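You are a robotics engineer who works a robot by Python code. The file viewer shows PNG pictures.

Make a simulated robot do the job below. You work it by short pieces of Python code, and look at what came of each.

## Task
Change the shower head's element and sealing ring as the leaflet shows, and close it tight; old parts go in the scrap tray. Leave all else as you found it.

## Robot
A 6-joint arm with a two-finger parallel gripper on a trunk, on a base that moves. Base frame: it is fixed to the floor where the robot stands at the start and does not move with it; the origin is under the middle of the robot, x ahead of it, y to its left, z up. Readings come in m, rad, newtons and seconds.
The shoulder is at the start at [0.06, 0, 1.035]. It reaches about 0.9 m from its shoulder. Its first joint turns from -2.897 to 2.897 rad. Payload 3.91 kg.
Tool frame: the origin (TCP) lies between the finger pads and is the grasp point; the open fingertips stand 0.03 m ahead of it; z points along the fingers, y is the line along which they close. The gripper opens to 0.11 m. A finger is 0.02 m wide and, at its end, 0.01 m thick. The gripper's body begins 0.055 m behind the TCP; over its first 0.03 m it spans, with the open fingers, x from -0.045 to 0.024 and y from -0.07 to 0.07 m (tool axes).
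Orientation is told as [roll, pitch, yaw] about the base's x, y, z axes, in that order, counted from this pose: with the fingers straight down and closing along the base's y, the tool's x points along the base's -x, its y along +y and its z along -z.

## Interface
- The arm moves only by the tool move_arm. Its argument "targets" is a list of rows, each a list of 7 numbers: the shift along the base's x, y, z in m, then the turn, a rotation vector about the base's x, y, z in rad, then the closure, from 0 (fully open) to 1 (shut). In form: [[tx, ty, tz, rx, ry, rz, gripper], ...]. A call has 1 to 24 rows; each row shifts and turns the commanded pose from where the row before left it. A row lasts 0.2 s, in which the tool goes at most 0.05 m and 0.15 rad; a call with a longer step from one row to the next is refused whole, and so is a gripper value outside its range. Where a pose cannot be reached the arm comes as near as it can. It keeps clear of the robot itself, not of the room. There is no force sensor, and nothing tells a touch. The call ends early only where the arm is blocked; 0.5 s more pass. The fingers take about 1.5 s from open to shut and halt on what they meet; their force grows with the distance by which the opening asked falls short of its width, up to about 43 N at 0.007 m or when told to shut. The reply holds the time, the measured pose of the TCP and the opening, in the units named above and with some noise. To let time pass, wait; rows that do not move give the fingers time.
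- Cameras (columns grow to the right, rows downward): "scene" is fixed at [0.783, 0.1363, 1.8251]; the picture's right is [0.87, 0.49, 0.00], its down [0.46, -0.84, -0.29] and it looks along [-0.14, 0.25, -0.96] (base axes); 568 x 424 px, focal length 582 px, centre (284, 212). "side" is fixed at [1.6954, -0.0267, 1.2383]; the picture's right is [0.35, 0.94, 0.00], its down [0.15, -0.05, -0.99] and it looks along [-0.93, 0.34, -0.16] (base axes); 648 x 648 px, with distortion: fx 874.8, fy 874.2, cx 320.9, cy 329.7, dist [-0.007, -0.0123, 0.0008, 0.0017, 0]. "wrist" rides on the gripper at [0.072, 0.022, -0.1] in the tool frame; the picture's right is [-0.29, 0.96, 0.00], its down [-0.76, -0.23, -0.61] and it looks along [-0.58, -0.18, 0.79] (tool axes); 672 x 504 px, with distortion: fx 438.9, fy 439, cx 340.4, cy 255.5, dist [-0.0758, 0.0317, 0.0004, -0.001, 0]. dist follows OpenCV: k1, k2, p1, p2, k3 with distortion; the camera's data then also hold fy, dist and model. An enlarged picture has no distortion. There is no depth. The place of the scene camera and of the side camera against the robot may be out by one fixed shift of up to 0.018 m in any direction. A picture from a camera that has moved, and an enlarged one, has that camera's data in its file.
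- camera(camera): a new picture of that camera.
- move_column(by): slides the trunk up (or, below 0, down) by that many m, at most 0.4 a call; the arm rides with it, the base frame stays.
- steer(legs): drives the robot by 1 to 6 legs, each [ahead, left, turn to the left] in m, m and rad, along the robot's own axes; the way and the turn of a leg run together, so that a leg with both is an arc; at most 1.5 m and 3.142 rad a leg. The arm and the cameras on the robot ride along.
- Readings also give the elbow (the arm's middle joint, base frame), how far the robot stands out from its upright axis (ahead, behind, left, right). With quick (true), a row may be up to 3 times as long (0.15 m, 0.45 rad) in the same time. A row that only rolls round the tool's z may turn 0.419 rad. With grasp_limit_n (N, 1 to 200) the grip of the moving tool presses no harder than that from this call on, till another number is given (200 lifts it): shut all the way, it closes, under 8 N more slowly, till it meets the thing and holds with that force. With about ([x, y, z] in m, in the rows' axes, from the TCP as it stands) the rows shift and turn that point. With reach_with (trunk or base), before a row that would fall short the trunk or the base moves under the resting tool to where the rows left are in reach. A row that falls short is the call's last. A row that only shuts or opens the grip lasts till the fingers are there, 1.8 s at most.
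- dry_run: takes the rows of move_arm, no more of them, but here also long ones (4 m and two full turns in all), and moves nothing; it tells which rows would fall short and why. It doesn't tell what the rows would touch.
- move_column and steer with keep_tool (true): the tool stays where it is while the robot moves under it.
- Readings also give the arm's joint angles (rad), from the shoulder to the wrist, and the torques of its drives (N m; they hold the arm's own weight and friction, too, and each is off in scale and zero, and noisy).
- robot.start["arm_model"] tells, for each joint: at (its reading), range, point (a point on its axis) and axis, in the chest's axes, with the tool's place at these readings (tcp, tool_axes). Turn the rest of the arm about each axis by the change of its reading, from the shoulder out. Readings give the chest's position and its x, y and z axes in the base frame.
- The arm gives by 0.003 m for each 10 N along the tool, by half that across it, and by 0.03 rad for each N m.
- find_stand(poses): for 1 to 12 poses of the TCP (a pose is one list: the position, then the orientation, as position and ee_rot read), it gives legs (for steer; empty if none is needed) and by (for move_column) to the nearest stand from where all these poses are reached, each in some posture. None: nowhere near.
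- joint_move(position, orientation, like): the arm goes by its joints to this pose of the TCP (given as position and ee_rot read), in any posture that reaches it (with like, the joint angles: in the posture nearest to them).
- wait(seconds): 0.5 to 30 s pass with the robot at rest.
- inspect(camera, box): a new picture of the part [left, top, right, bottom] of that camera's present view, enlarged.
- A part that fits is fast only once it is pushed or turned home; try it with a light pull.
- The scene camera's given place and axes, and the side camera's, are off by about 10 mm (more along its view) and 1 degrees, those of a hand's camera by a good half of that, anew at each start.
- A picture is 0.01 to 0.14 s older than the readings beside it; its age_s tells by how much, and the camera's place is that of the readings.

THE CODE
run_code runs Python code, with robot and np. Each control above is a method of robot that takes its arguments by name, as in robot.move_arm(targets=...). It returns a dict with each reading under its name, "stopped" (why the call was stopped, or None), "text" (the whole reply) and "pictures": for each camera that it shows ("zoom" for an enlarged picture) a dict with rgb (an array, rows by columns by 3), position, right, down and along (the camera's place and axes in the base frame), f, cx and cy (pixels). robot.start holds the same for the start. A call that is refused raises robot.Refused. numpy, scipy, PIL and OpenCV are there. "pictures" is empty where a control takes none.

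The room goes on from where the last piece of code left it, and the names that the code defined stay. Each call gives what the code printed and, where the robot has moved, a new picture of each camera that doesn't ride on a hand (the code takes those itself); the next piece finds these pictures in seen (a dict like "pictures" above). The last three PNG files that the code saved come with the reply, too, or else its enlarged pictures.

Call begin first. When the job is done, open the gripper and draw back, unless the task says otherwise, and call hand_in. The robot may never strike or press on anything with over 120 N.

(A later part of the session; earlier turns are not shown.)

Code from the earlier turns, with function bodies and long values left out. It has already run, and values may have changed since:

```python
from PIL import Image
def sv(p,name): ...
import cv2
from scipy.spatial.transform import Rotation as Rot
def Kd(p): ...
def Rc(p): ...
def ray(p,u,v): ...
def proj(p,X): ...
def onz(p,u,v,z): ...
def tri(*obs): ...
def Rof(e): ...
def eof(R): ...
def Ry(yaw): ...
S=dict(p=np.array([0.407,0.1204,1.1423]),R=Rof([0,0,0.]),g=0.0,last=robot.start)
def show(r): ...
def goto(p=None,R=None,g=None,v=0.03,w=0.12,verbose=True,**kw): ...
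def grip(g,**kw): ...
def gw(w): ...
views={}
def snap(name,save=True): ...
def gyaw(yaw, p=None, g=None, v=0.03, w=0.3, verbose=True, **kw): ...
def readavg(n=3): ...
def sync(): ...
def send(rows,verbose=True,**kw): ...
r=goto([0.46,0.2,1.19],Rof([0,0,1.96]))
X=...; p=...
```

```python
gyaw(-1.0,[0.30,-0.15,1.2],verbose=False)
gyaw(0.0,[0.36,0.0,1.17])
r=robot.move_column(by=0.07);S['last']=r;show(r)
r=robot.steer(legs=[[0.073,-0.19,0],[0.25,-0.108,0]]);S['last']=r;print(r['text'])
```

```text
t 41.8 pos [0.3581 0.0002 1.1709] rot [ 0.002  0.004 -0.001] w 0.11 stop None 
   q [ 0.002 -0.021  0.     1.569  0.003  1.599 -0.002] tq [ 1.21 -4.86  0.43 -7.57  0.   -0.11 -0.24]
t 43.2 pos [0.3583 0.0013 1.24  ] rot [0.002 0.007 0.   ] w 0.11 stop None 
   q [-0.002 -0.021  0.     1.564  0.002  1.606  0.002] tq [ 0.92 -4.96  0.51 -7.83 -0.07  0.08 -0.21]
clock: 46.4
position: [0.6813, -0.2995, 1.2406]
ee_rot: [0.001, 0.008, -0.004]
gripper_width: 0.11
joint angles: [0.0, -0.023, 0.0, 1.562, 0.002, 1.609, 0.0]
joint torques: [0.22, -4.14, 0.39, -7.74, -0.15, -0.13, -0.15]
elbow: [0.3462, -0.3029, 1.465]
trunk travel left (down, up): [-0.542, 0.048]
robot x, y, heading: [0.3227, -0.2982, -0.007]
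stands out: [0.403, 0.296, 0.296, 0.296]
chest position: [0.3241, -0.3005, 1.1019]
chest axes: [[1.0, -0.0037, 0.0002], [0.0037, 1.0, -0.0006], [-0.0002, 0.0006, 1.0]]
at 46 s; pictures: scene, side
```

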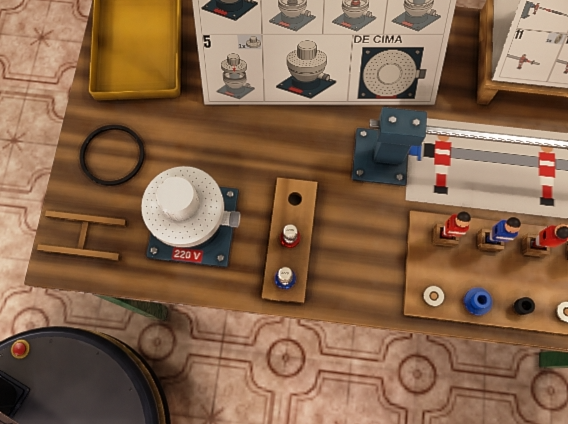

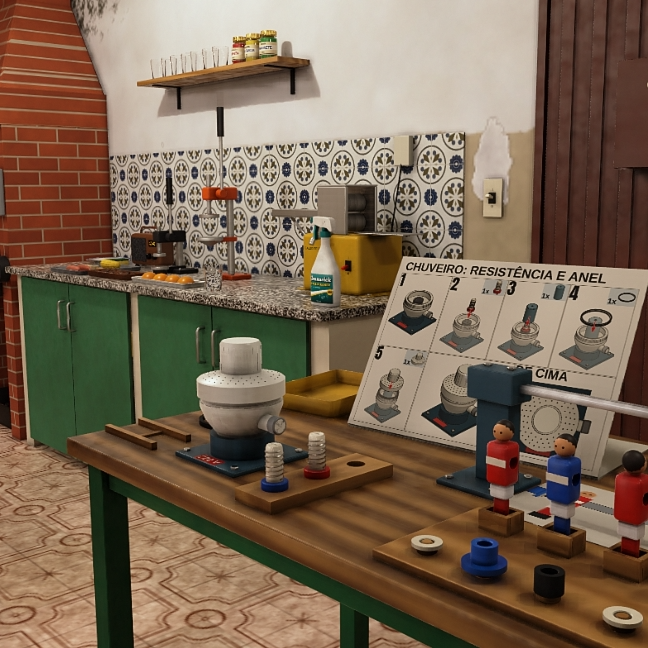

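```python
r=robot.steer(legs=[[0,0,1.967]]);S['last']=r
x,y,h=r['robot x, y, heading'];print(x,y,h)
ex=np.array([np.cos(.389),np.sin(.389)]);ey=np.array([-ex[1],ex[0]]);O=np.array([0.325,0.065])
def W(u,v,z): return np.array([*(O+u*ex+v*ey),z])
def UV(p): d=np.array(p[:2])-O; return np.array([d@ex,d@ey,p[2]])
t=W(0.12,-0.315,0)[:2]-np.array([x,y])
r=robot.steer(legs=[[float(t@[np.cos(h),np.sin(h)]),float(t@[-np.sin(h),np.cos(h)]),0]]);S['last']=r;print(r['text'])
sync();S['yaw']=r['ee_rot'][2]
snap('w0')
```

```text
0.3237 -0.2971 1.939
clock: 53.3
position: [0.4242, 0.1497, 1.2405]
ee_rot: [0.001, 0.006, 1.946]
gripper_width: 0.11
joint angles: [0.0, -0.023, 0.0, 1.562, 0.002, 1.607, 0.0]
joint torques: [0.21, -4.69, 0.34, -7.64, -0.17, -0.05, -0.17]
elbow: [0.5462, -0.1654, 1.4649]
trunk travel left (down, up): [-0.542, 0.048]
robot x, y, heading: [0.5558, -0.1814, 1.945]
stands out: [0.403, 0.296, 0.296, 0.296]
chest position: [0.5561, -0.1833, 1.1015]
chest axes: [[-0.3651, 0.9309, -0.0001], [-0.9309, -0.3651, -0.0008], [-0.0008, -0.0002, 1.0]]
at 53 s; pictures: scene, side, w0.png
```

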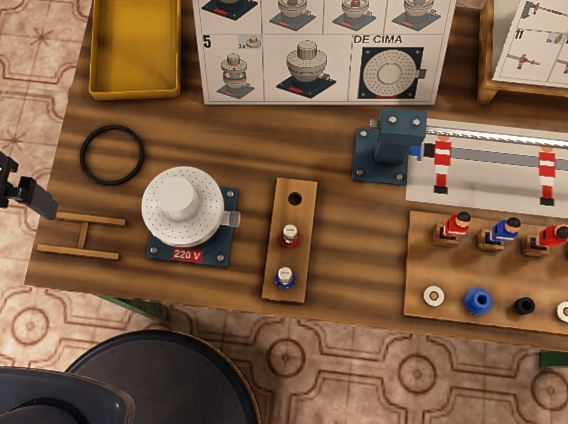

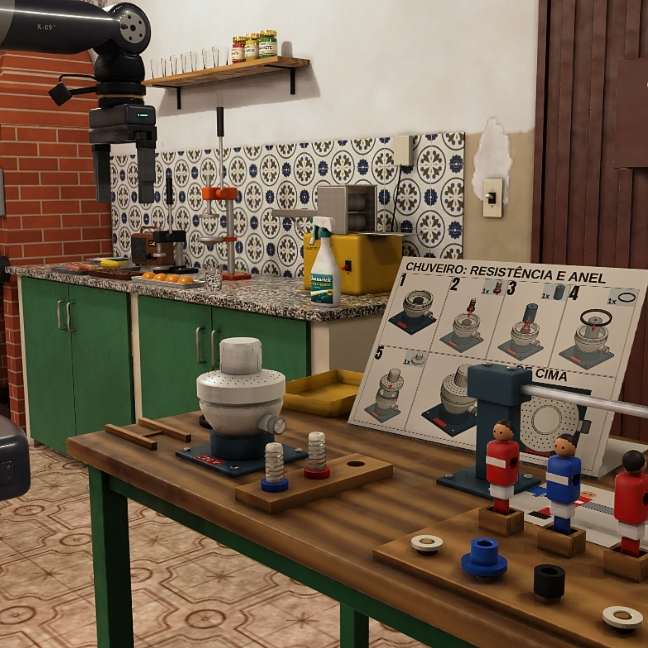

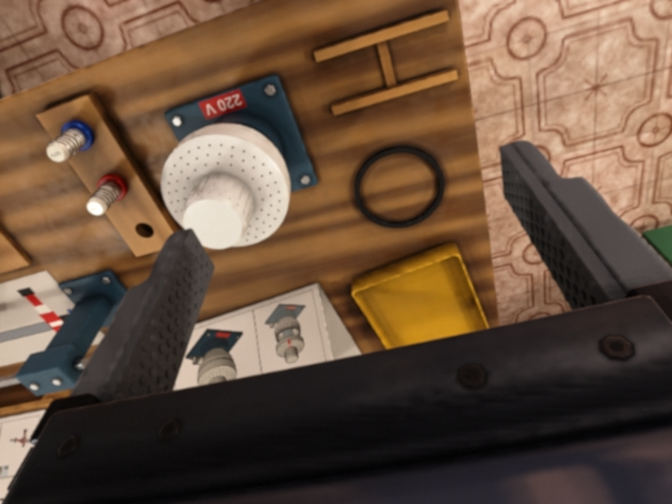

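```python
goto([0.50,0.23,1.17],Ry(1.96));S['yaw']=1.96; robot.wait(seconds=0.5);snap('w1')
gyaw(3.53,[0.57,0.30,1.15]); robot.wait(seconds=0.5);snap('w2')
gyaw(4.5,[0.54,0.34,1.15]); robot.wait(seconds=0.5);snap('w3')
```

```text
t 55.1 pos [0.5009 0.2297 1.1673] rot [0.001 0.001 1.954] w 0.11 stop None 
   q [ 0.283  0.175  0.     1.583  0.002  1.386 -0.293] tq [ 0.39 -7.36  0.35 -7.28 -0.11 -0.02 -0.16]
t 58.6 pos [0.5711 0.2986 1.1501] rot [ 0.005 -0.004 -2.75 ] w 0.11 stop None 
   q [ 0.461  0.374  0.     1.398  0.     1.375 -2.051] tq [  0.27 -10.11   0.3   -7.    -0.18  -0.15  -0.15]
t 60.9 pos [0.5402 0.3389 1.1493] rot [ 0.003 -0.002 -1.782] w 0.11 stop None 
   q [ 0.387  0.476  0.     1.257 -0.002  1.41  -2.944] tq [  0.73 -10.95   0.4   -7.55  -0.14   0.04  -0.18]
at 61 s; pictures: scene, side, w1.png, w2.png, w3.png
```

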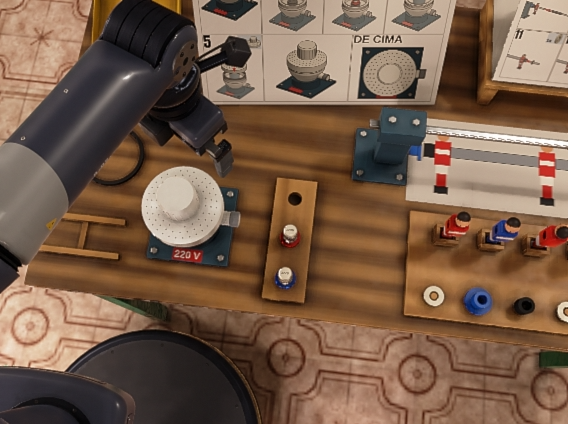

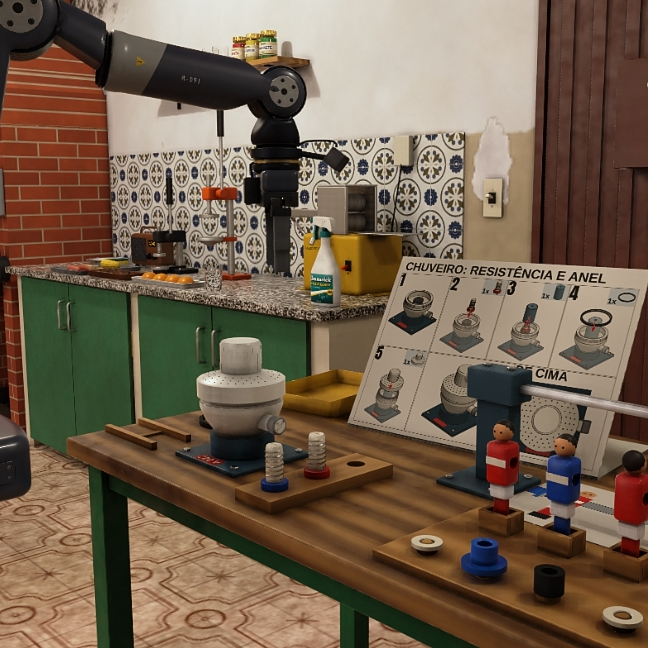

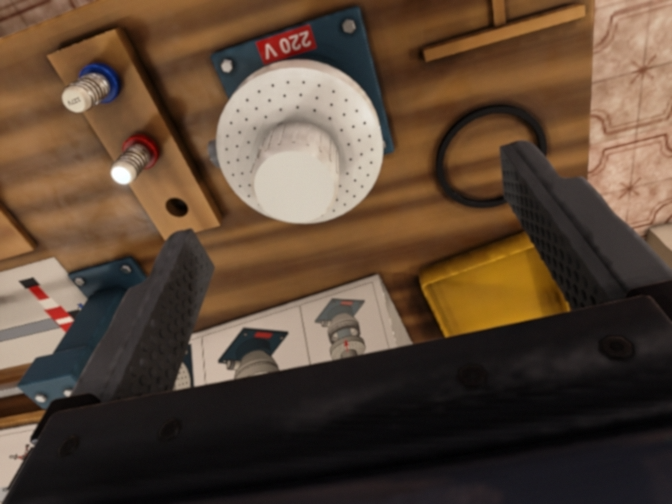

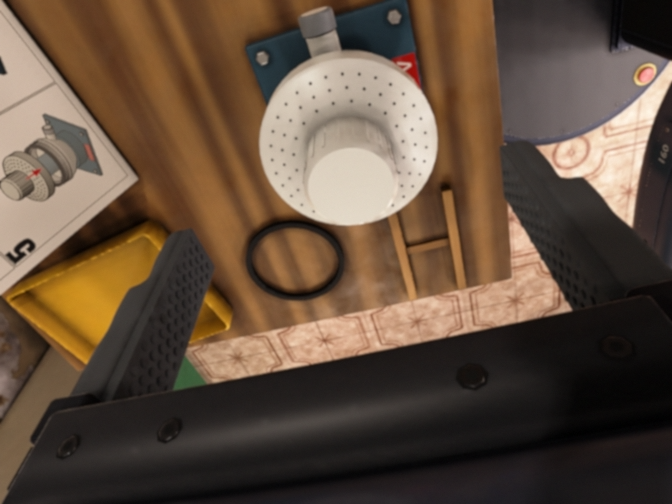

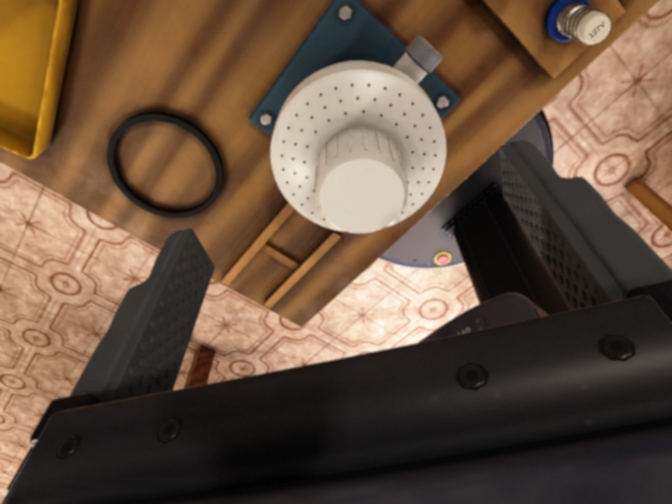

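```python
gyaw(1.96,[0.50,0.25,1.17],verbose=False)
gyaw(0.39,[0.47,0.27,1.14]); robot.wait(seconds=0.5);snap('w4')
gyaw(-1.0,[0.50,0.34,1.14]); robot.wait(seconds=0.5);snap('w5')
gyaw(1.96,[0.52,0.25,1.15],verbose=False)
goto([0.55,0.24,1.10],Rof([0,0.45,1.96])); robot.wait(seconds=0.5);snap('w6')
goto([0.52,0.25,1.15],Ry(1.96))
```

```text
t 68.3 pos [0.4692 0.27   1.14  ] rot [-0.002  0.002  0.389] w 0.11 stop None 
   q [0.216 0.314 0.    1.506 0.002 1.323 1.34 ] tq [ 1.46 -8.61  0.35 -7.5  -0.16  0.04 -0.19]
t 71.2 pos [0.4989 0.3404 1.1406] rot [-0.001 -0.003 -1.001] w 0.11 stop None 
   q [0.302 0.489 0.    1.269 0.    1.386 2.642] tq [  1.27 -10.98   0.42  -7.53  -0.12   0.03  -0.15]
t 77.9 pos [0.5494 0.2405 1.1012] rot [0.003 0.455 1.957] w 0.11 stop None 
   q [ 0.337  0.499  0.     1.44  -0.148  1.63  -0.326] tq [  0.22 -10.94   0.25  -6.18  -0.27   0.38  -0.17]
t 79.6 pos [0.5197 0.25   1.1523] rot [-0.001  0.     1.959] w 0.11 stop None 
   q [ 0.34   0.237  0.     1.56   0.     1.342 -0.354] tq [ 1.43 -7.65  0.39 -7.5   0.    0.03 -0.23]
at 80 s; pictures: scene, side, w4.png, w5.png, w6.png
```

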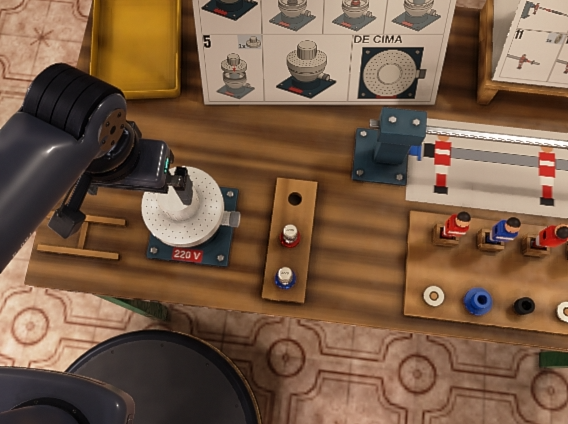

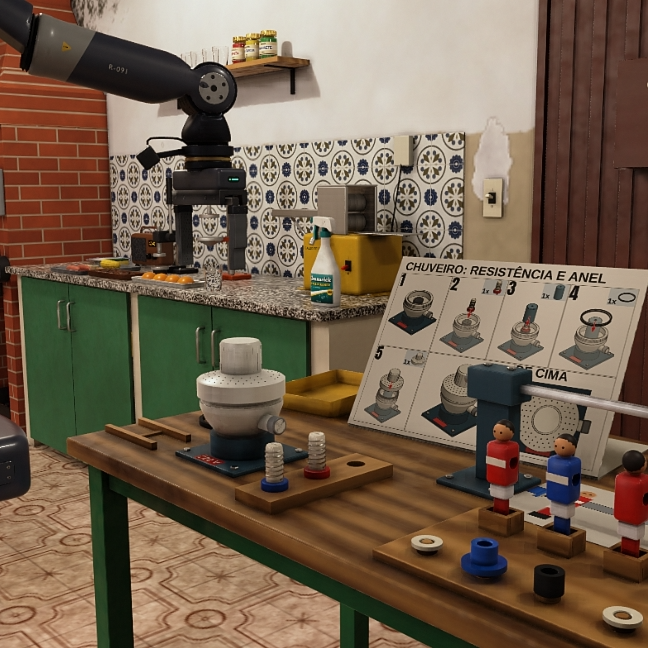

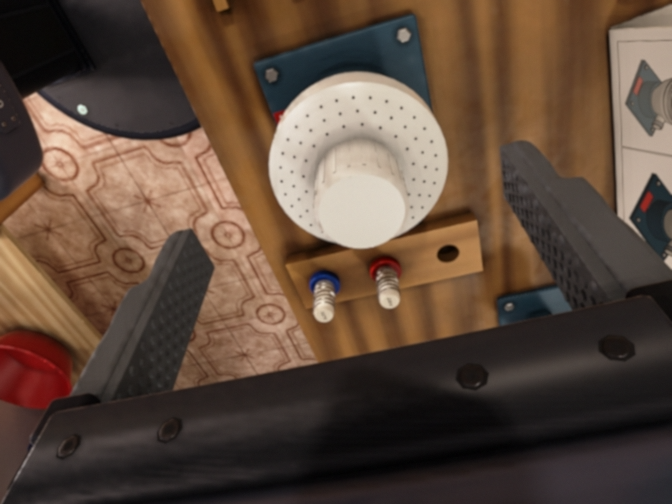

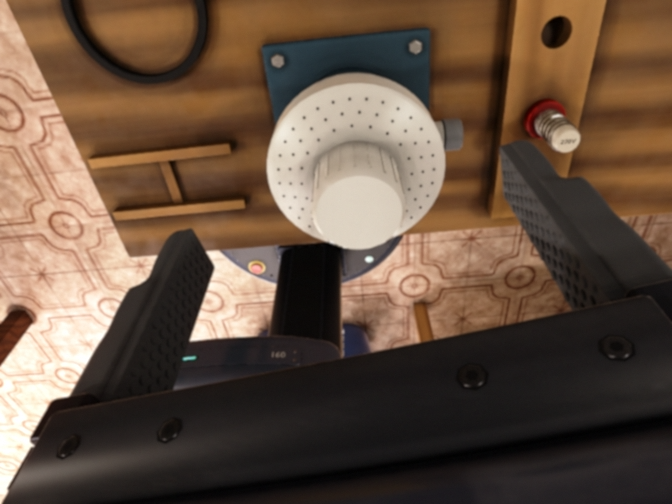

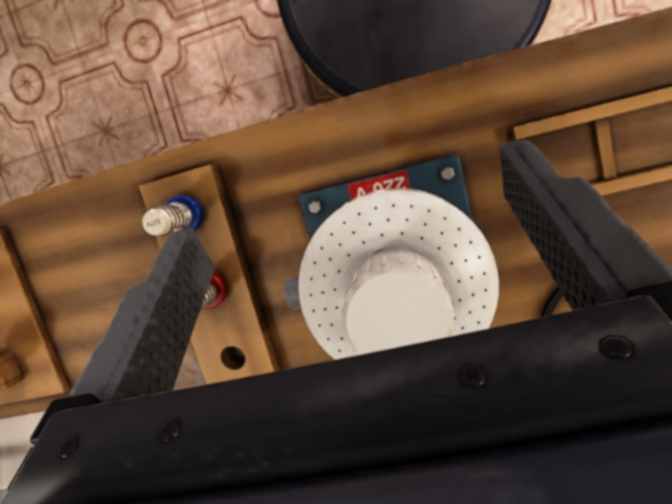

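```python
from scipy.optimize import least_squares
obs={
'v0':dict(FL=(343,133),BL=(451,104),hole=(478,272),red=(431,311),blue=(376,323)),
'v1':dict(FL=(261,50),BL=(397,7),hole=(446,238),red=(385,285),blue=(318,299)),
'v2':dict(FR=(235,23),hole=(177,187),red=(116,144),blue=(62,56)),
'v3':dict(BL=(274,39),red=(593,61),blue=(589,148)),
'v4':dict(BL=(285,70),BR=(397,37),red=(539,90)),
'v5':dict(FL=(282,55),BL=(398,20),hole=(443,230),red=(387,268),blue=(325,282)),
'v6':dict(FL=(217,55),FR=(277,158),hole=(405,187),red=(374,237),blue=(321,271)),
'v7':dict(BR=(470,95),hole=(472,194),red=(401,219),blue=(342,217)),
'v8':dict(hole=(159,96),red=(108,69)),
'v9':dict(hole=(105,39)),
'w0':dict(FL=(270,90),FR=(177,121),BL=(305,180),hole=(144,230),red=(96,206),blue=(57,152)),
'w1':dict(FL=(349,26),FR=(227,66),hole=(177,207),red=(122,174),blue=(75,99)),
'w2':dict(BR=(263,58),FR=(394,17)),
'w3':dict(BR=(345,13),BL=(266,119),FR=(443,102),blue=(595,28)),
'w4':dict(FL=(271,75),BL=(403,35),hole=(448,253),red=(390,299),blue=(324,313)),
'w5':dict(BL=(278,61),BR=(415,47),hole=(556,32),red=(566,139)),
'w6':dict(FL=(448,173),FR=(314,207),hole=(233,358),blue=(156,222))}
names=['FL','FR','BL','BR','hole','red','blue']
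X0=np.array([tri(*[(views[v],*o[n]) for v,o in obs.items() if n in o])[0] for n in names])
def corr(p,h):
    q=dict(p);R=Rc(p)
    q['position']=np.array(p['position'])+R.T@h[:3]
    R2=Rot.from_rotvec(h[3:6]).as_matrix()@R
    q['right'],q['down'],q['along']=R2
    return q
def res(x):
    h=x[:6];off=x[6:10];X=x[10:].reshape(-1,3);out=[]
    for v,o in obs.items():
        p=corr(views[v],h)
        for n,uv in o.items():
            P=X[names.index(n)]
            if v[0]=='v': P=Rot.from_rotvec([0,0,off[3]]).apply(P-[.5,.3,0])+[.5,.3,0]+off[:3]
            out+=list(proj(p,P)[0]-uv)
    return np.array(out)
s=least_squares(res,np.r_[np.zeros(10),X0.ravel()],x_scale=0.001)
print(s.x[:6],s.x[6:10],np.sqrt(np.mean(s.fun**2)),np.abs(s.fun).max())
cov=np.linalg.inv(s.jac.T@s.jac)*np.mean(s.fun**2);print(np.sqrt(np.diag(cov))[:13])
LM=dict(zip(names,s.x[10:].reshape(-1,3)));HE=s.x[:6]
for n in names: print(n,LM[n])
print((LM['FL']+LM['FR']+LM['BL']+LM['BR'])/4)
```

```text
[-0.0031 -0.0029 -0.0109 -0.0001 -0.0078 -0.0015] [-0.0001 -0.0008 -0.0001 -0.0004] 0.7971812023714802 2.065531488279504
[0.0008 0.0007 0.0008 0.0017 0.0019 0.0014 0.0003 0.0003 0.0006 0.0017 0.0003 0.0003 0.0014]
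FL [0.4947 0.2134 0.86  ]
FR [0.6018 0.2559 0.8616]
BL [0.4525 0.3199 0.8598]
BR [0.559  0.3623 0.8589]
hole [0.6635 0.4079 0.8649]
red [0.6893 0.342  0.9174]
blue [0.7162 0.2768 0.9171]
[0.527  0.2879 0.8601]
at 80 s; pictures: none, as the robot has not moved
```

```python
from scipy import ndimage as ndi
def dots(p):
    g=cv2.cvtColor(np.asarray(p['rgb']).astype(np.uint8),cv2.COLOR_RGB2GRAY).astype(float)
    bg=ndi.median_filter(g,9);d=ndi.gaussian_filter(bg-g,0.7)
    m=(d==ndi.maximum_filter(d,5))&(d>14)&(bg>120)
    out=[]
    for v,u in zip(*np.nonzero(m)):
        if 3<u<668 and 3<v<500:
            w=np.clip(d[v-2:v+3,u-2:u+3]-d[v,u]*0.25,0,None);yy,xx=np.mgrid[-2:3,-2:3]
            out.append((u+(w*xx).sum()/w.sum(),v+(w*yy).sum()/w.sum()))
    return np.array(out)
C=np.array([0.527,0.2879])
import matplotlib
matplotlib.use('Agg');import matplotlib.pyplot as plt
D={}
fig,ax=plt.subplots(figsize=(9,9))
for v in ['v1','v2','v3','w1','w2','w3','w4','w5','w6']:
    p=corr(views[v],HE);d=dots(p)
    P=np.array([onz(p,*x,0.975) for x in d]);rr=np.linalg.norm(P[:,:2]-C,axis=1)
    k=(rr<0.062)&(rr>0.03);D[v]=d[k];ax.plot(P[k,0],P[k,1],'.',label=v)
ax.set_aspect('equal');ax.legend();fig.savefig('a.png',dpi=90)
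def toolproj(p,X):
    return proj(p,p['tcp']+(Rof(p['rot'])@np.atleast_2d(X).T).T)
def overlay(p,pts,name,scale=2,col=(0,255,0),box=None):
    im=cv2.resize(np.asarray(p['rgb']).astype(np.uint8),None,fx=scale,fy=scale,interpolation=cv2.INTER_CUBIC)
    for u,v in pts: cv2.circle(im,(int(round((u+.5)*scale-.5)),int(round((v+.5)*scale-.5))),1,col,-1)
    if box: im=im[box[1]*scale:box[3]*scale,box[0]*scale:box[2]*scale]
    Image.fromarray(im).save(name)
p=corr(views['w4'],HE)
X=[[x,y,z] for x in(-.01,.01) for y in(-.055,.055) for z in np.linspace(-0.03,0.03,13)]+[[x,y,0.03] for x in np.linspace(-.01,.01,5) for y in(-.065,-.055,.055,.065)]
overlay(p,toolproj(p,X),'b.png')
```

```text
Traceback (most recent call last):
  File "code16", line 14, in <module>
    import matplotlib
ModuleNotFoundError: No module named 'matplotlib'
at 80 s; pictures: none, as the robot has not moved
```

```python
D={}
im=np.full((900,900,3),255,np.uint8);cols=[(255,0,0),(0,160,0),(0,0,255),(200,150,0),(200,0,200),(0,180,180),(0,0,0),(120,120,120),(255,120,120)]
for v,c in zip(['v1','v2','v3','w1','w2','w3','w4','w5','w6'],cols):
    p=corr(views[v],HE);d=dots(p)
    P=np.array([onz(p,*x,0.975) for x in d]);rr=np.linalg.norm(P[:,:2]-C,axis=1)
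    k=(rr<0.062)&(rr>0.03);D[v]=d[k]
    for x in P[k]: cv2.circle(im,(int(450+(x[0]-C[0])*6500),int(450-(x[1]-C[1])*6500)),3,c,-1)
Image.fromarray(im).save('a.png')
def toolproj(p,X):
    return proj(p,p['tcp']+(Rof(p['rot'])@np.atleast_2d(X).T).T)
def overlay(p,pts,name,scale=2,col=(0,255,0),box=None):
    im=cv2.resize(np.asarray(p['rgb']).astype(np.uint8),None,fx=scale,fy=scale,interpolation=cv2.INTER_CUBIC)
    for u,v in pts: cv2.circle(im,(int(round((u+.5)*scale-.5)),int(round((v+.5)*scale-.5))),1,col,-1)
    if box: im=im[box[1]*scale:box[3]*scale,box[0]*scale:box[2]*scale]
    Image.fromarray(im).save(name)
p=corr(views['w4'],HE)
X=[[x,y,z] for x in(-.01,.01) for y in(-.055,.055) for z in np.linspace(-0.03,0.03,13)]+[[x,y,0.03] for x in np.linspace(-.01,.01,5) for y in(-.065,-.055,.055,.065)]
overlay(p,toolproj(p,X),'b.png')
```

```text
at 80 s; pictures: a.png, b.png
```

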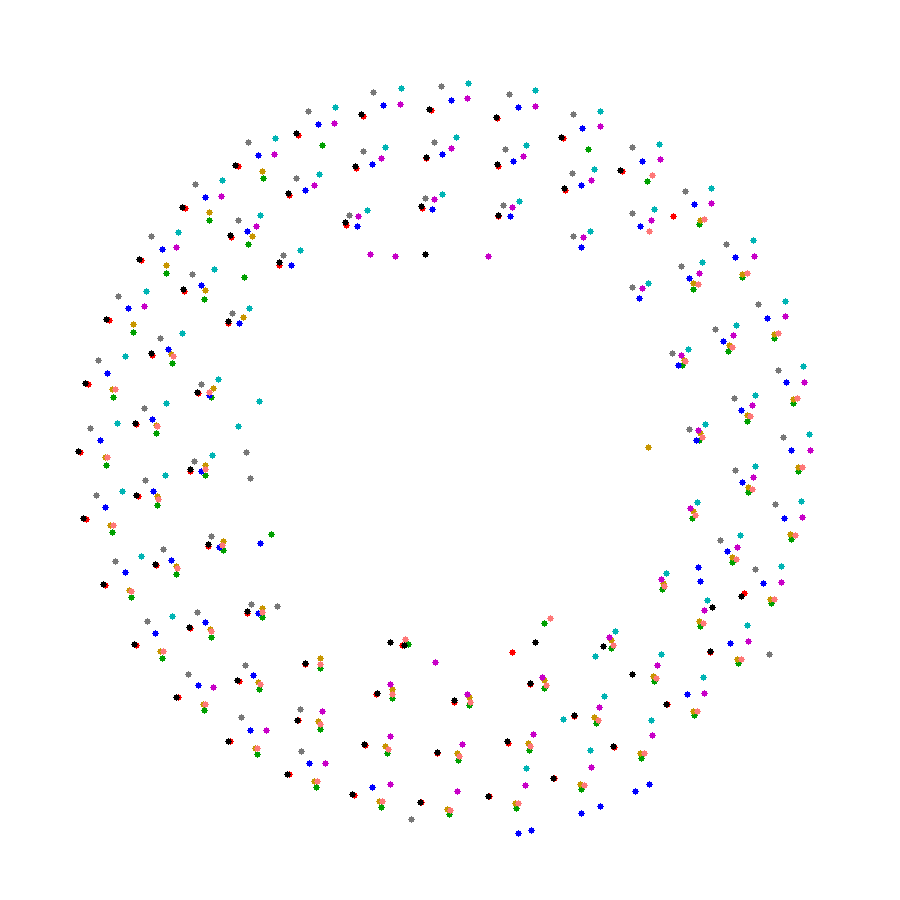

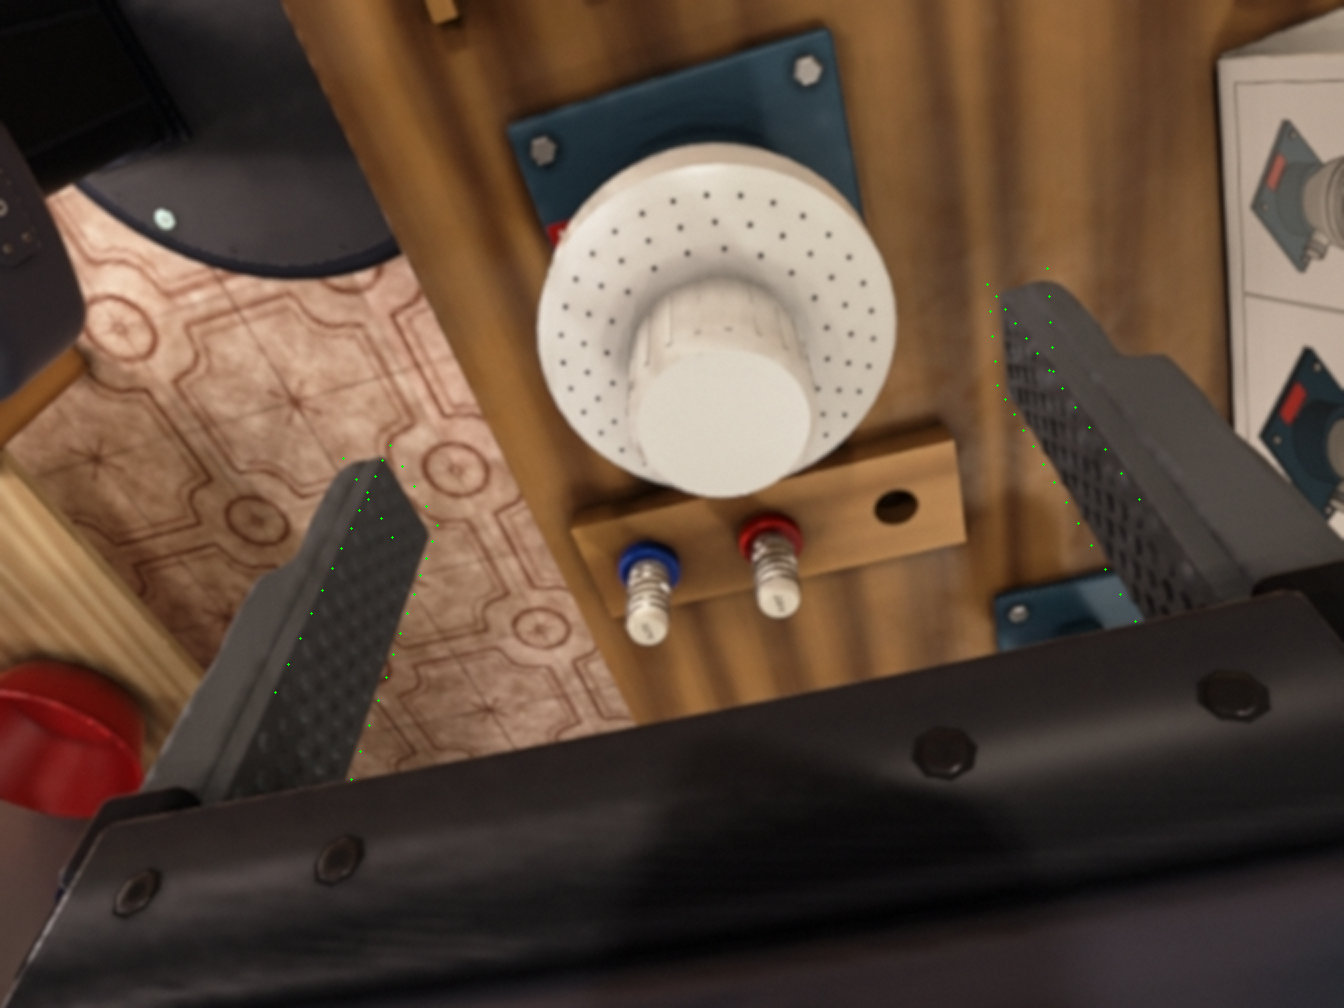

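```python
Dall={}
for v in obs:
    p=corr(views[v],HE);d=dots(p)
    P=np.array([onz(p,*x,0.972) for x in d]);rr=np.linalg.norm(P[:,:2]-C,axis=1)
    Dall[v]=d[(rr<0.062)&(rr>0.033)]
rings=[]
for r0,z0 in [(0.039,0.9725),(0.047,0.970),(0.0545,0.968)]:
    A=[];RR=[]
    for v in ['v1','v2','v3','w1','w2','w3','w4','w5','w6']:
        p=corr(views[v],HE)
        P=np.array([onz(p,*x,z0) for x in Dall[v]])[:,:2]-C;rr=np.linalg.norm(P,axis=1);k=abs(rr-r0)<0.003
        A+=list(np.arctan2(P[k,1],P[k,0]));RR+=list(rr[k])
    A=np.array(A);sc_=[np.mean(np.exp(1j*n*A)) for n in range(10,45)];n=10+int(np.argmax(np.abs(sc_)))
    print(n,abs(sc_[n-10]),np.median(RR),np.angle(sc_[n-10])/n);rings.append((n,np.median(RR),z0,np.angle(sc_[n-10])/n))
def model(y):
    out=[]
    for k,(n,_,_,_) in enumerate(rings):
        r_,z_,ph=y[2+3*k:5+3*k];a=ph+np.arange(n)*2*np.pi/n
        out.append(np.c_[y[0]+r_*np.cos(a),y[1]+r_*np.sin(a),np.full(n,z_)])
    return np.vstack(out)
x=np.r_[s.x,C,np.array([r[1:] for r in rings]).ravel()];N=len(s.x)
def offp(P,off): return Rot.from_rotvec([0,0,off[3]]).apply(P-[.5,.3,0])+[.5,.3,0]+off[:3]
for it,thr in enumerate([4,2.5,2]):
    M={}
    for v in obs:
        P=model(x[N:]);P=offp(P,x[6:10]) if v[0]=='v' else P
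        uv=proj(corr(views[v],x[:6]),P);d=np.linalg.norm(Dall[v][:,None]-uv[None],axis=2)
        j=d.argmin(1);k=d.min(1)<thr;M[v]=(Dall[v][k],j[k])
    def res2(x):
        out=[res(x[:N])];P0=model(x[N:])
        for v in obs:
            if len(M[v][1])==0: continue
            P=offp(P0,x[6:10]) if v[0]=='v' else P0
            out.append(0.5*(proj(corr(views[v],x[:6]),P[M[v][1]])-M[v][0]).ravel())
        return np.concatenate(out)
    s2=least_squares(res2,x,x_scale=0.001,loss='soft_l1');x=s2.x
    print(x[:6],x[6:10],x[N:])
for v in obs:
    if len(M[v][1]):
        P=model(x[N:]);P=offp(P,x[6:10]) if v[0]=='v' else P
        e=proj(corr(views[v],x[:6]),P[M[v][1]])-M[v][0];print(v,len(e),len(Dall[v]),e.mean(0),e.std(0))
print(x[10:N].reshape(-1,3))
```

```text
20 0.9012966685795148 0.0385282196347502 0.06927601471363595
26 0.8617475937182147 0.04660145617593932 -0.10097598161232459
32 0.8902177037286261 0.05468229255096944 -0.012008430169054528
[-0.0026 -0.0023 -0.0102 -0.0013 -0.0072 -0.0001] [ 0.     -0.0008 -0.0003  0.0001] [ 0.5269  0.288   0.0382  0.9738  0.0674  0.0462  0.9718 -0.1019  0.0542  0.9697 -0.0115]
[-0.0026 -0.0022 -0.0102 -0.0014 -0.0073 -0.0001] [ 0.     -0.0008 -0.0003  0.0001] [ 0.5269  0.288   0.0382  0.9739  0.0673  0.0462  0.9718 -0.102   0.0543  0.9697 -0.0116]
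[-0.0025 -0.0016 -0.01   -0.0032 -0.0072  0.0002] [ 0.0001 -0.0006 -0.0007  0.0005] [ 0.5269  0.288   0.0382  0.9739  0.0679  0.0463  0.972  -0.1015  0.0543  0.9699 -0.0112]
v0 58 61 [-0.012  -0.6197] [0.1729 0.2319]
v1 59 60 [-0.3492  0.8796] [0.14   0.1039]
v2 62 63 [ 0.0858 -0.5119] [0.1585 0.1836]
v3 26 69 [-0.2868 -2.2553] [0.2906 0.2173]
v4 62 67 [-0.0867  0.6144] [0.1493 0.1365]
v5 71 71 [-0.7194 -0.119 ] [0.1687 0.1483]
v6 60 60 [ 0.1827 -0.998 ] [0.0904 0.0941]
v7 60 63 [0.6789 0.7532] [0.1747 0.1042]
v8 46 50 [-0.7295  0.6918] [0.1522 0.2194]
v9 29 31 [0.4444 0.2063] [0.132  0.3162]
w0 58 59 [ 0.4317 -0.0435] [0.2926 0.1739]
w1 60 60 [ 0.3685 -1.0766] [0.1521 0.2007]
w2 59 61 [-0.0278 -0.9334] [0.1953 0.1598]
w3 58 63 [-1.4441  1.0774] [0.2237 0.1726]
w4 59 61 [0.1321 1.0867] [0.1955 0.1804]
w5 57 61 [ 0.8431 -0.3393] [0.1153 0.1397]
w6 55 55 [0.3683 0.3691] [0.194  0.1325]
[[0.4947 0.2134 0.8607]
 [0.6016 0.256  0.8619]
 [0.4526 0.3199 0.8604]
 [0.559  0.362  0.859 ]
 [0.6631 0.4076 0.8653]
 [0.6889 0.342  0.9177]
 [0.7157 0.277  0.9175]]
at 80 s; pictures: none, as the robot has not moved
```

```python
HE=np.array([-0.0026,-0.002,-0.0101,-0.002,-0.0072,0.0]);C=np.array([0.5269,0.288])
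def cv(name): return corr(views[name],HE)
def settle(p,R=None,n=4,tol=0.0004,gain=0.8,verbose=True):
    p=np.array(p,float)
    for i in range(n):
        r=S['last'];e=p-np.array(r['position'])
        er=np.zeros(3) if R is None else Rot.from_matrix(R@Rof(r['ee_rot']).T).as_rotvec()
        if np.abs(e).max()<tol and np.abs(er).max()<0.004: break
        send([[*(gain*e),*(gain*er),S['g']]],verbose=False)
        if verbose: print('  settle',np.array(S['last']['position'])-p,np.array(S['last']['ee_rot']),'cmd off',S['p']-p)
    return S['last']
gyaw(-1.3,[*C,1.10])
settle([*C,1.10],Ry(-1.3))
snap('k0')
gyaw(-1.3,S['p']+[0,0,-0.087],v=0.02)
settle([*C,1.013],Ry(-1.3))
snap('k1')
sv(robot.inspect(camera='side',box=[160,280,330,450])['pictures']['zoom'],'a.png')
```

```text
t 84.7 pos [0.5267 0.2879 1.101 ] rot [-0.002 -0.001 -1.3  ] w 0.11 stop None 
   q [0.36  0.389 0.    1.532 0.002 1.222 2.885] tq [ 0.26 -9.49  0.35 -7.11 -0.13  0.01 -0.21]
  settle [-0.0002 -0.0001  0.001 ] [-0.003 -0.002 -1.297] cmd off [ 0.0002  0.0001 -0.0008]
  settle [-0.0003  0.0008 -0.002 ] [ 0.007 -0.001 -1.297] cmd off [ 0.0003  0.0002 -0.0016]
  settle [ 0.0008 -0.001   0.0018] [ 0.003  0.001 -1.301] cmd off [ 0.0006 -0.0005  0.    ]
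  settle [0.     0.0001 0.0008] [ 0.003  0.001 -1.301] cmd off [-0.0001  0.0003 -0.0014]
t 88.3 pos [0.5274 0.2892 1.0122] rot [ 0.003  0.001 -1.301] w 0.11 stop None 
   q [0.36  0.522 0.    1.653 0.    0.965 2.887] tq [  0.77 -11.04   0.32  -5.94  -0.1   -0.04  -0.18]
  settle [ 0.0007 -0.0002 -0.0003] [-0.007 -0.001 -1.301] cmd off [-0.0005 -0.0006 -0.0008]
  settle [-0.001  -0.0009 -0.0004] [ 0.002  0.    -1.303] cmd off [-0.001  -0.0005 -0.0006]
  settle [ 0.0004 -0.0001  0.    ] [ 0.002  0.002 -1.303] cmd off [-0.0002  0.0002 -0.0002]
at 90 s; pictures: scene, side, k0.png, k1.png, a.png
```

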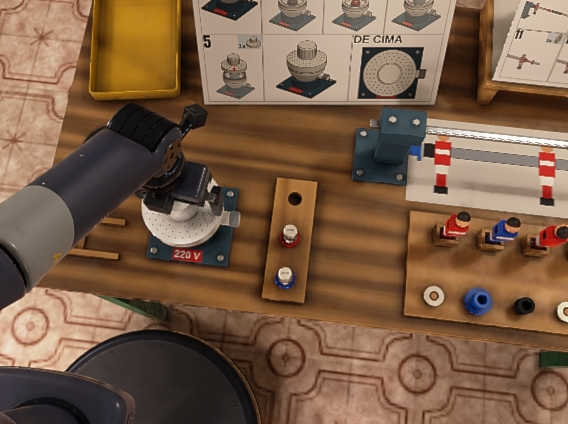

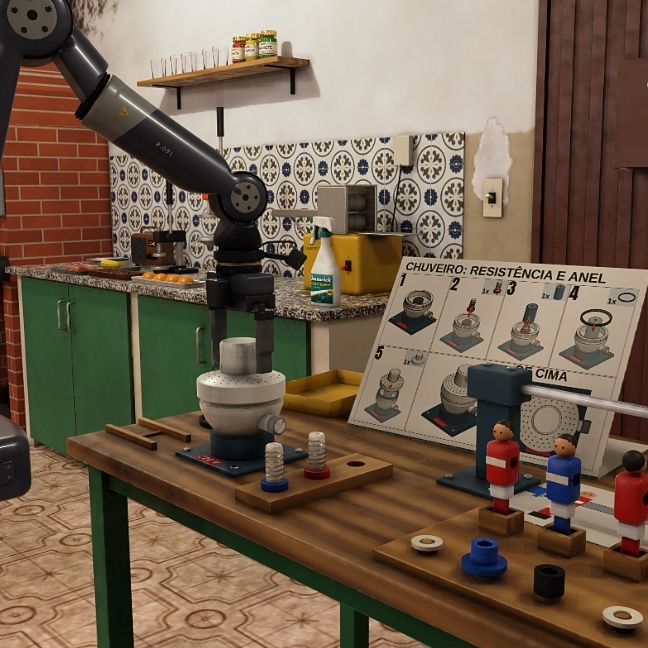

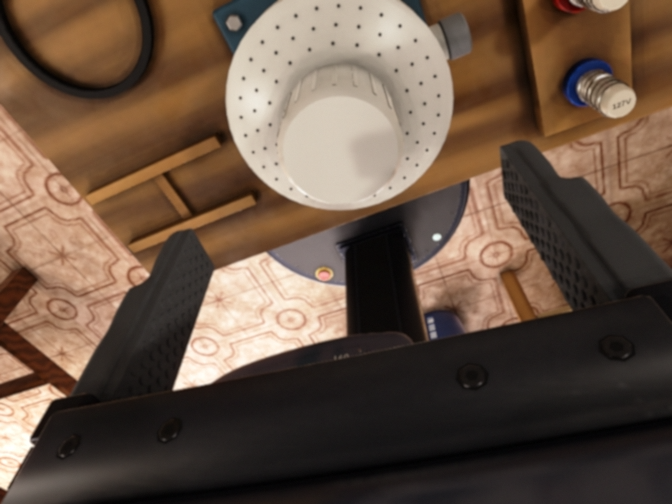

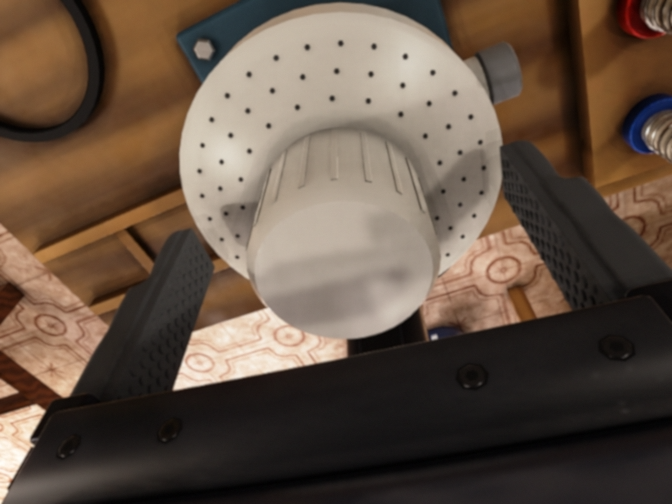

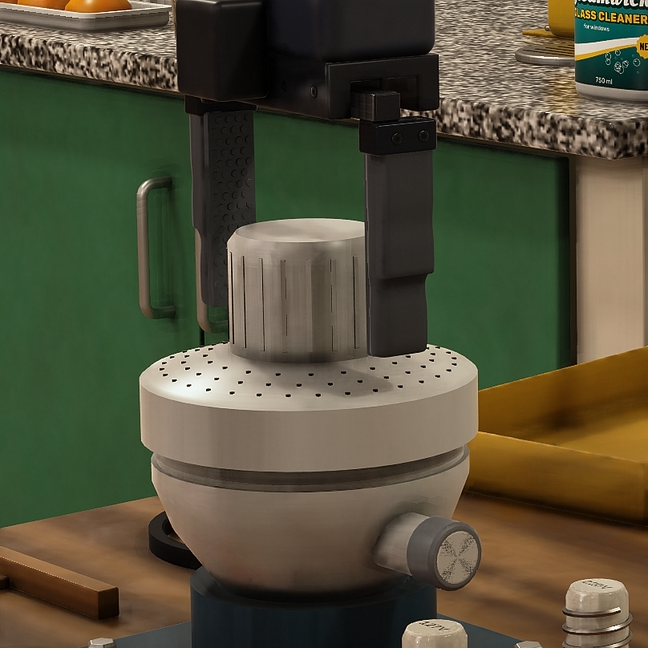

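```python
def zoom(cam,box,name=None):
    p=robot.inspect(camera=cam,box=box)['pictures']['zoom']
    if name: sv(p,name+'.png')
    return p
BOX=[185,330,297,442]
ref0=zoom('side',BOX,'ref0')
grip(1.0,grasp_limit_n=200)
for i in range(4):
    gyaw(S['yaw']+0.15,w=0.08)
snap('k2');zoom('side',BOX,'a');
```

```text
t 91.3 pos [0.5258 0.2881 1.0129] rot [ 0.     0.    -1.303] w 0.057 stop None 
   q [0.356 0.52  0.    1.651 0.    0.972 2.89 ] tq [  2.67 -10.13   0.43  -6.11  -0.63  -0.04  -0.14]
t 92.1 pos [0.5257 0.288  1.013 ] rot [ 0.001  0.    -1.166] w 0.057 stop None 
   q [0.356 0.52  0.    1.649 0.    0.972 2.752] tq [  1.28 -10.24   0.5   -6.68  -0.76  -0.62  -0.53]
t 92.8 pos [0.5256 0.288  1.0131] rot [ 0.002 -0.003 -1.009] w 0.057 stop None 
   q [0.354 0.52  0.    1.649 0.    0.972 2.599] tq [  1.72 -10.53   0.44  -6.7   -0.46  -0.61  -0.39]
t 93.5 pos [0.5255 0.2879 1.0132] rot [ 0.    -0.001 -0.85 ] w 0.057 stop None 
   q [0.354 0.52  0.    1.651 0.    0.972 2.438] tq [  1.87 -10.58   0.43  -6.65  -0.47  -0.64  -0.28]
t 94.4 pos [0.5255 0.2879 1.0133] rot [-0.001  0.001 -0.699] w 0.057 stop None 
   q [0.356 0.518 0.    1.651 0.    0.972 2.288] tq [  2.47 -10.43   0.39  -5.98  -0.65  -0.09  -0.27]
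at 94 s; pictures: scene, side, ref0.png, k2.png, a.png
```

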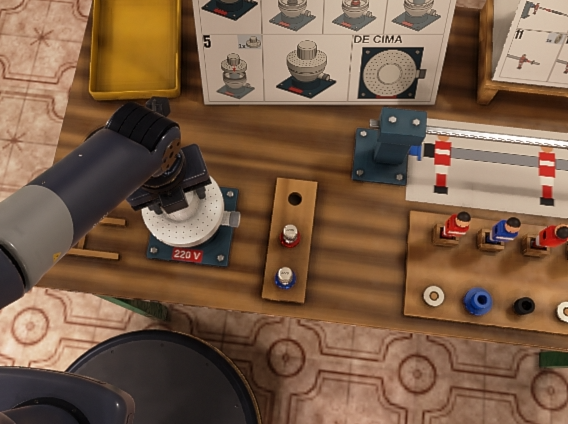

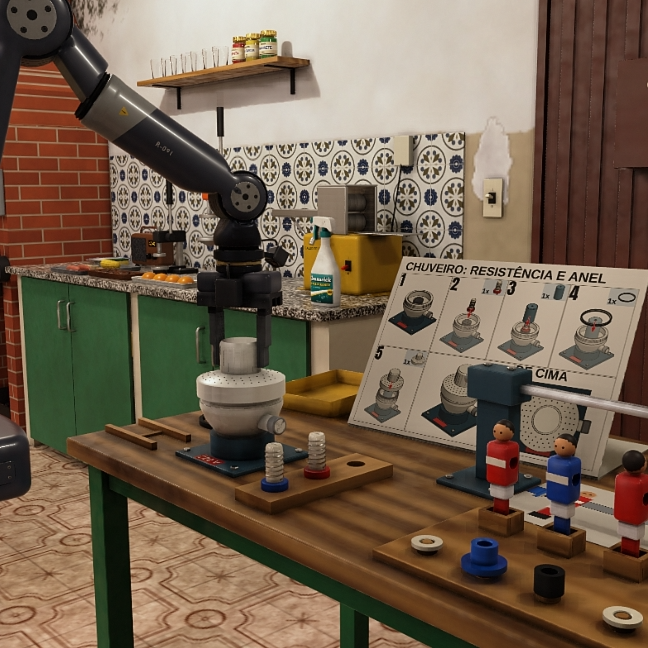

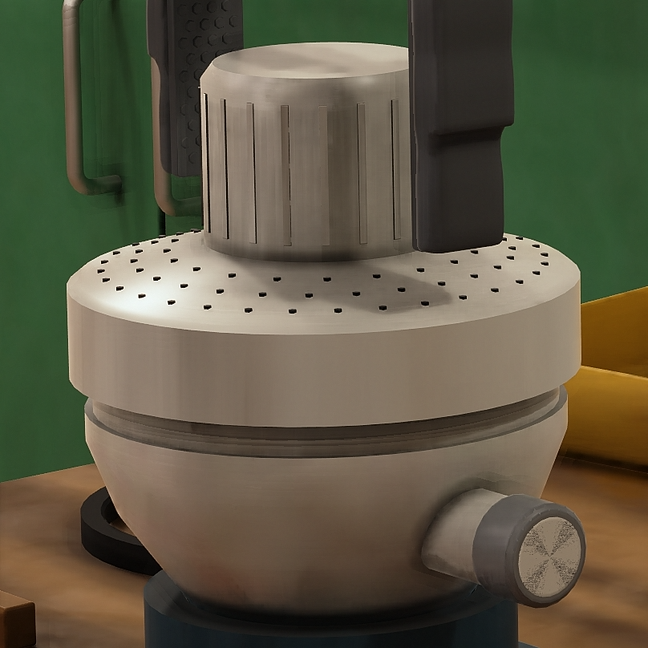

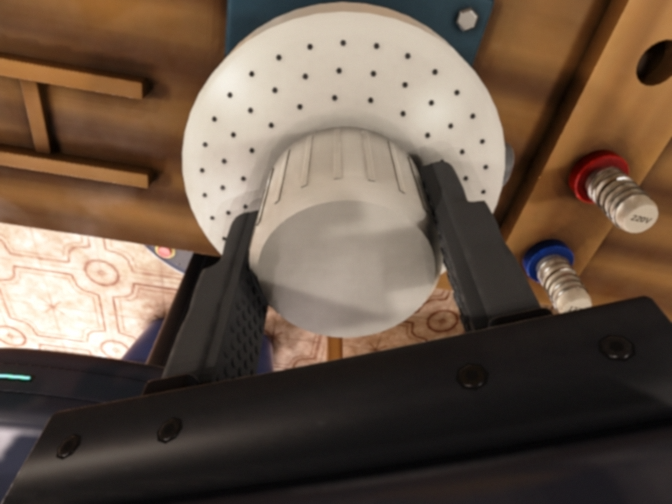

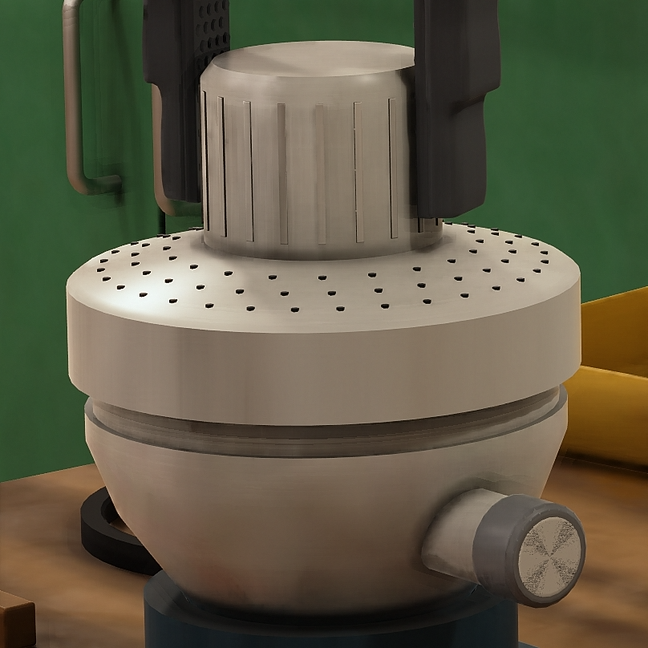

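```python
log=[]
def brief(r):
    print('yaw %.2f'%S['yaw'],'pos',np.array(r['position']),'rot',np.array(r['ee_rot']),'w',r['gripper_width'],'cmd',S['p'],'tq',np.array(r['joint torques']))
tgt=np.array([0.5259,0.288,S['p'][2]+0.001])
while S['yaw']<4.4:
    dy=min(0.52,4.5-S['yaw']);tgt[2]+=0.004*dy/(2*np.pi)
    r=gyaw(S['yaw']+dy,tgt,verbose=False);brief(r);log.append((S['yaw'],r['position'],r['ee_rot']))
snap('k3');zoom('side',BOX,'a');
```

```text
yaw -0.18 pos [0.525  0.2884 1.0145] rot [-0.001 -0.002 -0.182] w 0.057 cmd [0.5259 0.288  1.0141] tq [  2.57 -11.68   0.34  -6.8   -0.64  -0.01  -0.25]
yaw 0.34 pos [0.5251 0.2881 1.0149] rot [0.001 0.001 0.34 ] w 0.057 cmd [0.5259 0.288  1.0144] tq [  1.96 -11.7    0.38  -7.72  -0.36  -0.33  -0.24]
yaw 0.86 pos [0.5247 0.2881 1.015 ] rot [-0.001  0.001  0.859] w 0.057 cmd [0.5259 0.288  1.0148] tq [  1.02 -11.72   0.43  -8.38  -0.21  -0.82  -0.24]
yaw 1.38 pos [0.525  0.2879 1.0153] rot [0.001 0.    1.383] w 0.057 cmd [0.5259 0.288  1.0151] tq [  1.7  -11.66   0.46  -7.56  -0.35  -0.38  -0.27]
yaw 1.90 pos [0.5264 0.2869 1.0151] rot [0.    0.    1.899] w 0.057 cmd [0.5259 0.288  1.0154] tq [  1.04 -11.56   0.41  -8.54  -0.26  -0.62  -0.23]
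yaw 2.42 pos [0.5267 0.2871 1.0154] rot [ 0.    -0.001  2.42 ] w 0.057 cmd [0.5259 0.288  1.0157] tq [  0.96 -11.75   0.37  -8.41  -0.17  -0.97  -0.24]
yaw 2.94 pos [0.5264 0.2868 1.0164] rot [0.    0.    2.941] w 0.057 cmd [0.5259 0.288  1.0161] tq [  1.92 -11.76   0.34  -7.85  -0.35  -0.66  -0.23]
yaw 3.46 pos [0.5264 0.2871 1.0168] rot [ 0.    -0.001 -2.822] w 0.057 cmd [0.5259 0.288  1.0164] tq [ -0.15 -11.91   0.38  -8.28   0.07  -0.46  -0.23]
yaw 3.98 pos [0.5267 0.2872 1.0159] rot [ 0.001  0.    -2.302] w 0.057 cmd [0.5259 0.288  1.0167] tq [ -0.08 -12.12   0.34  -8.28   0.01  -0.5   -0.24]
yaw 4.50 pos [0.5264 0.2874 1.0162] rot [ 0.001  0.    -1.781] w 0.057 cmd [0.5259 0.288  1.0171] tq [  0.01 -12.17   0.24  -8.27   0.    -0.56  -0.26]
at 106 s; pictures: scene, side, k3.png, a.png
```

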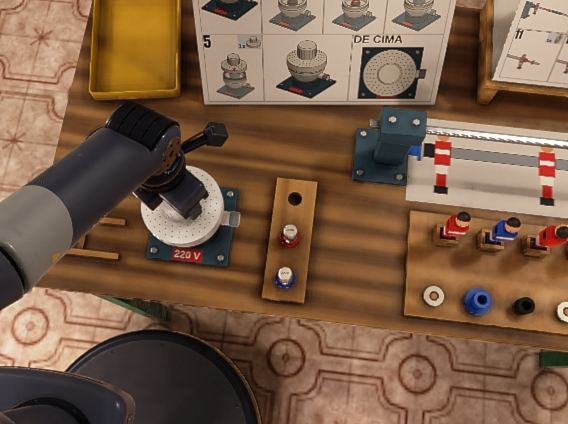

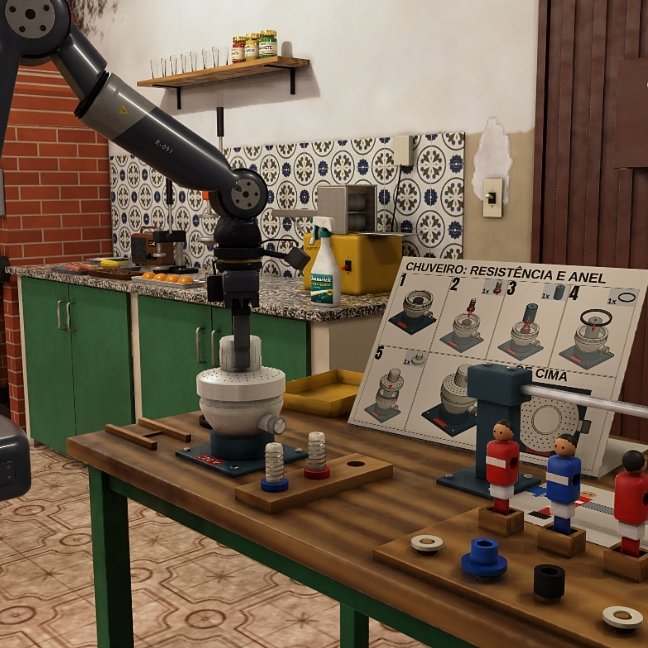

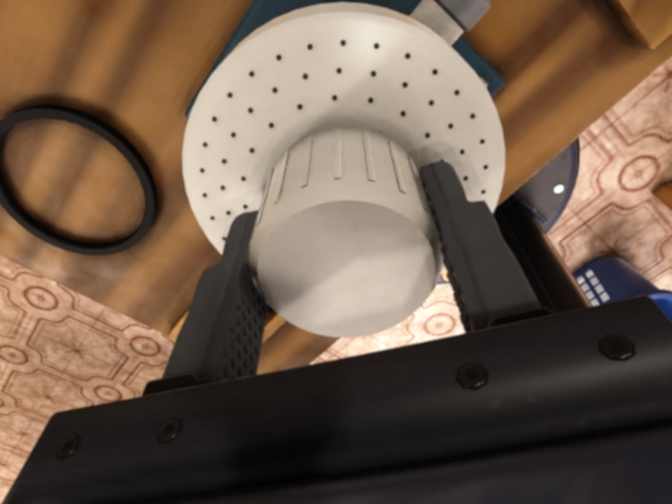

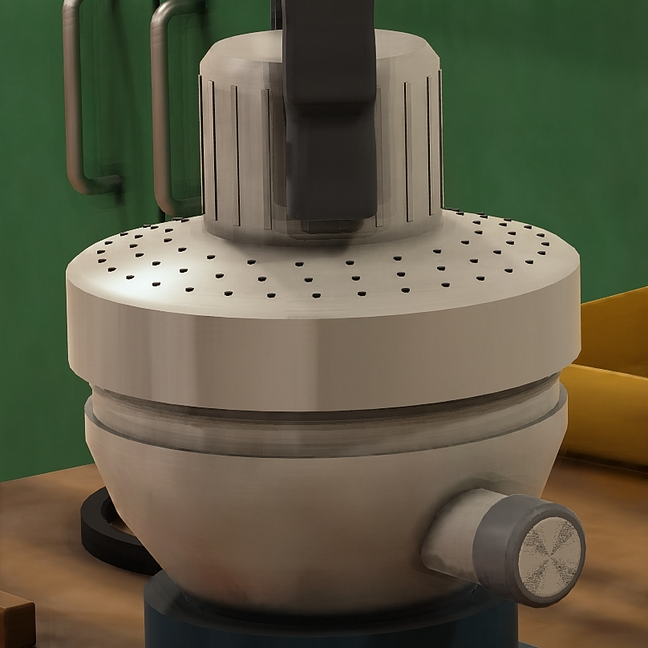

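```python
r=goto(S['p']+[0,0,0.004],verbose=False);brief(r)
zoom('side',BOX,'a');
r=goto(S['p']+[0,0,-0.004],verbose=False);brief(r)
```

```text
yaw 4.50 pos [0.5264 0.2874 1.0162] rot [ 0.001  0.    -1.781] w 0.057 cmd [0.5259 0.288  1.0211] tq [ -0.18 -15.7    0.4  -10.47   0.02  -0.19  -0.11]
yaw 4.50 pos [0.5264 0.2874 1.0162] rot [ 0.001  0.    -1.781] w 0.057 cmd [0.5259 0.288  1.0171] tq [ -1.49 -11.77   0.4   -9.56   0.27  -1.16  -0.12]
at 107 s; pictures: scene, side, a.png
```

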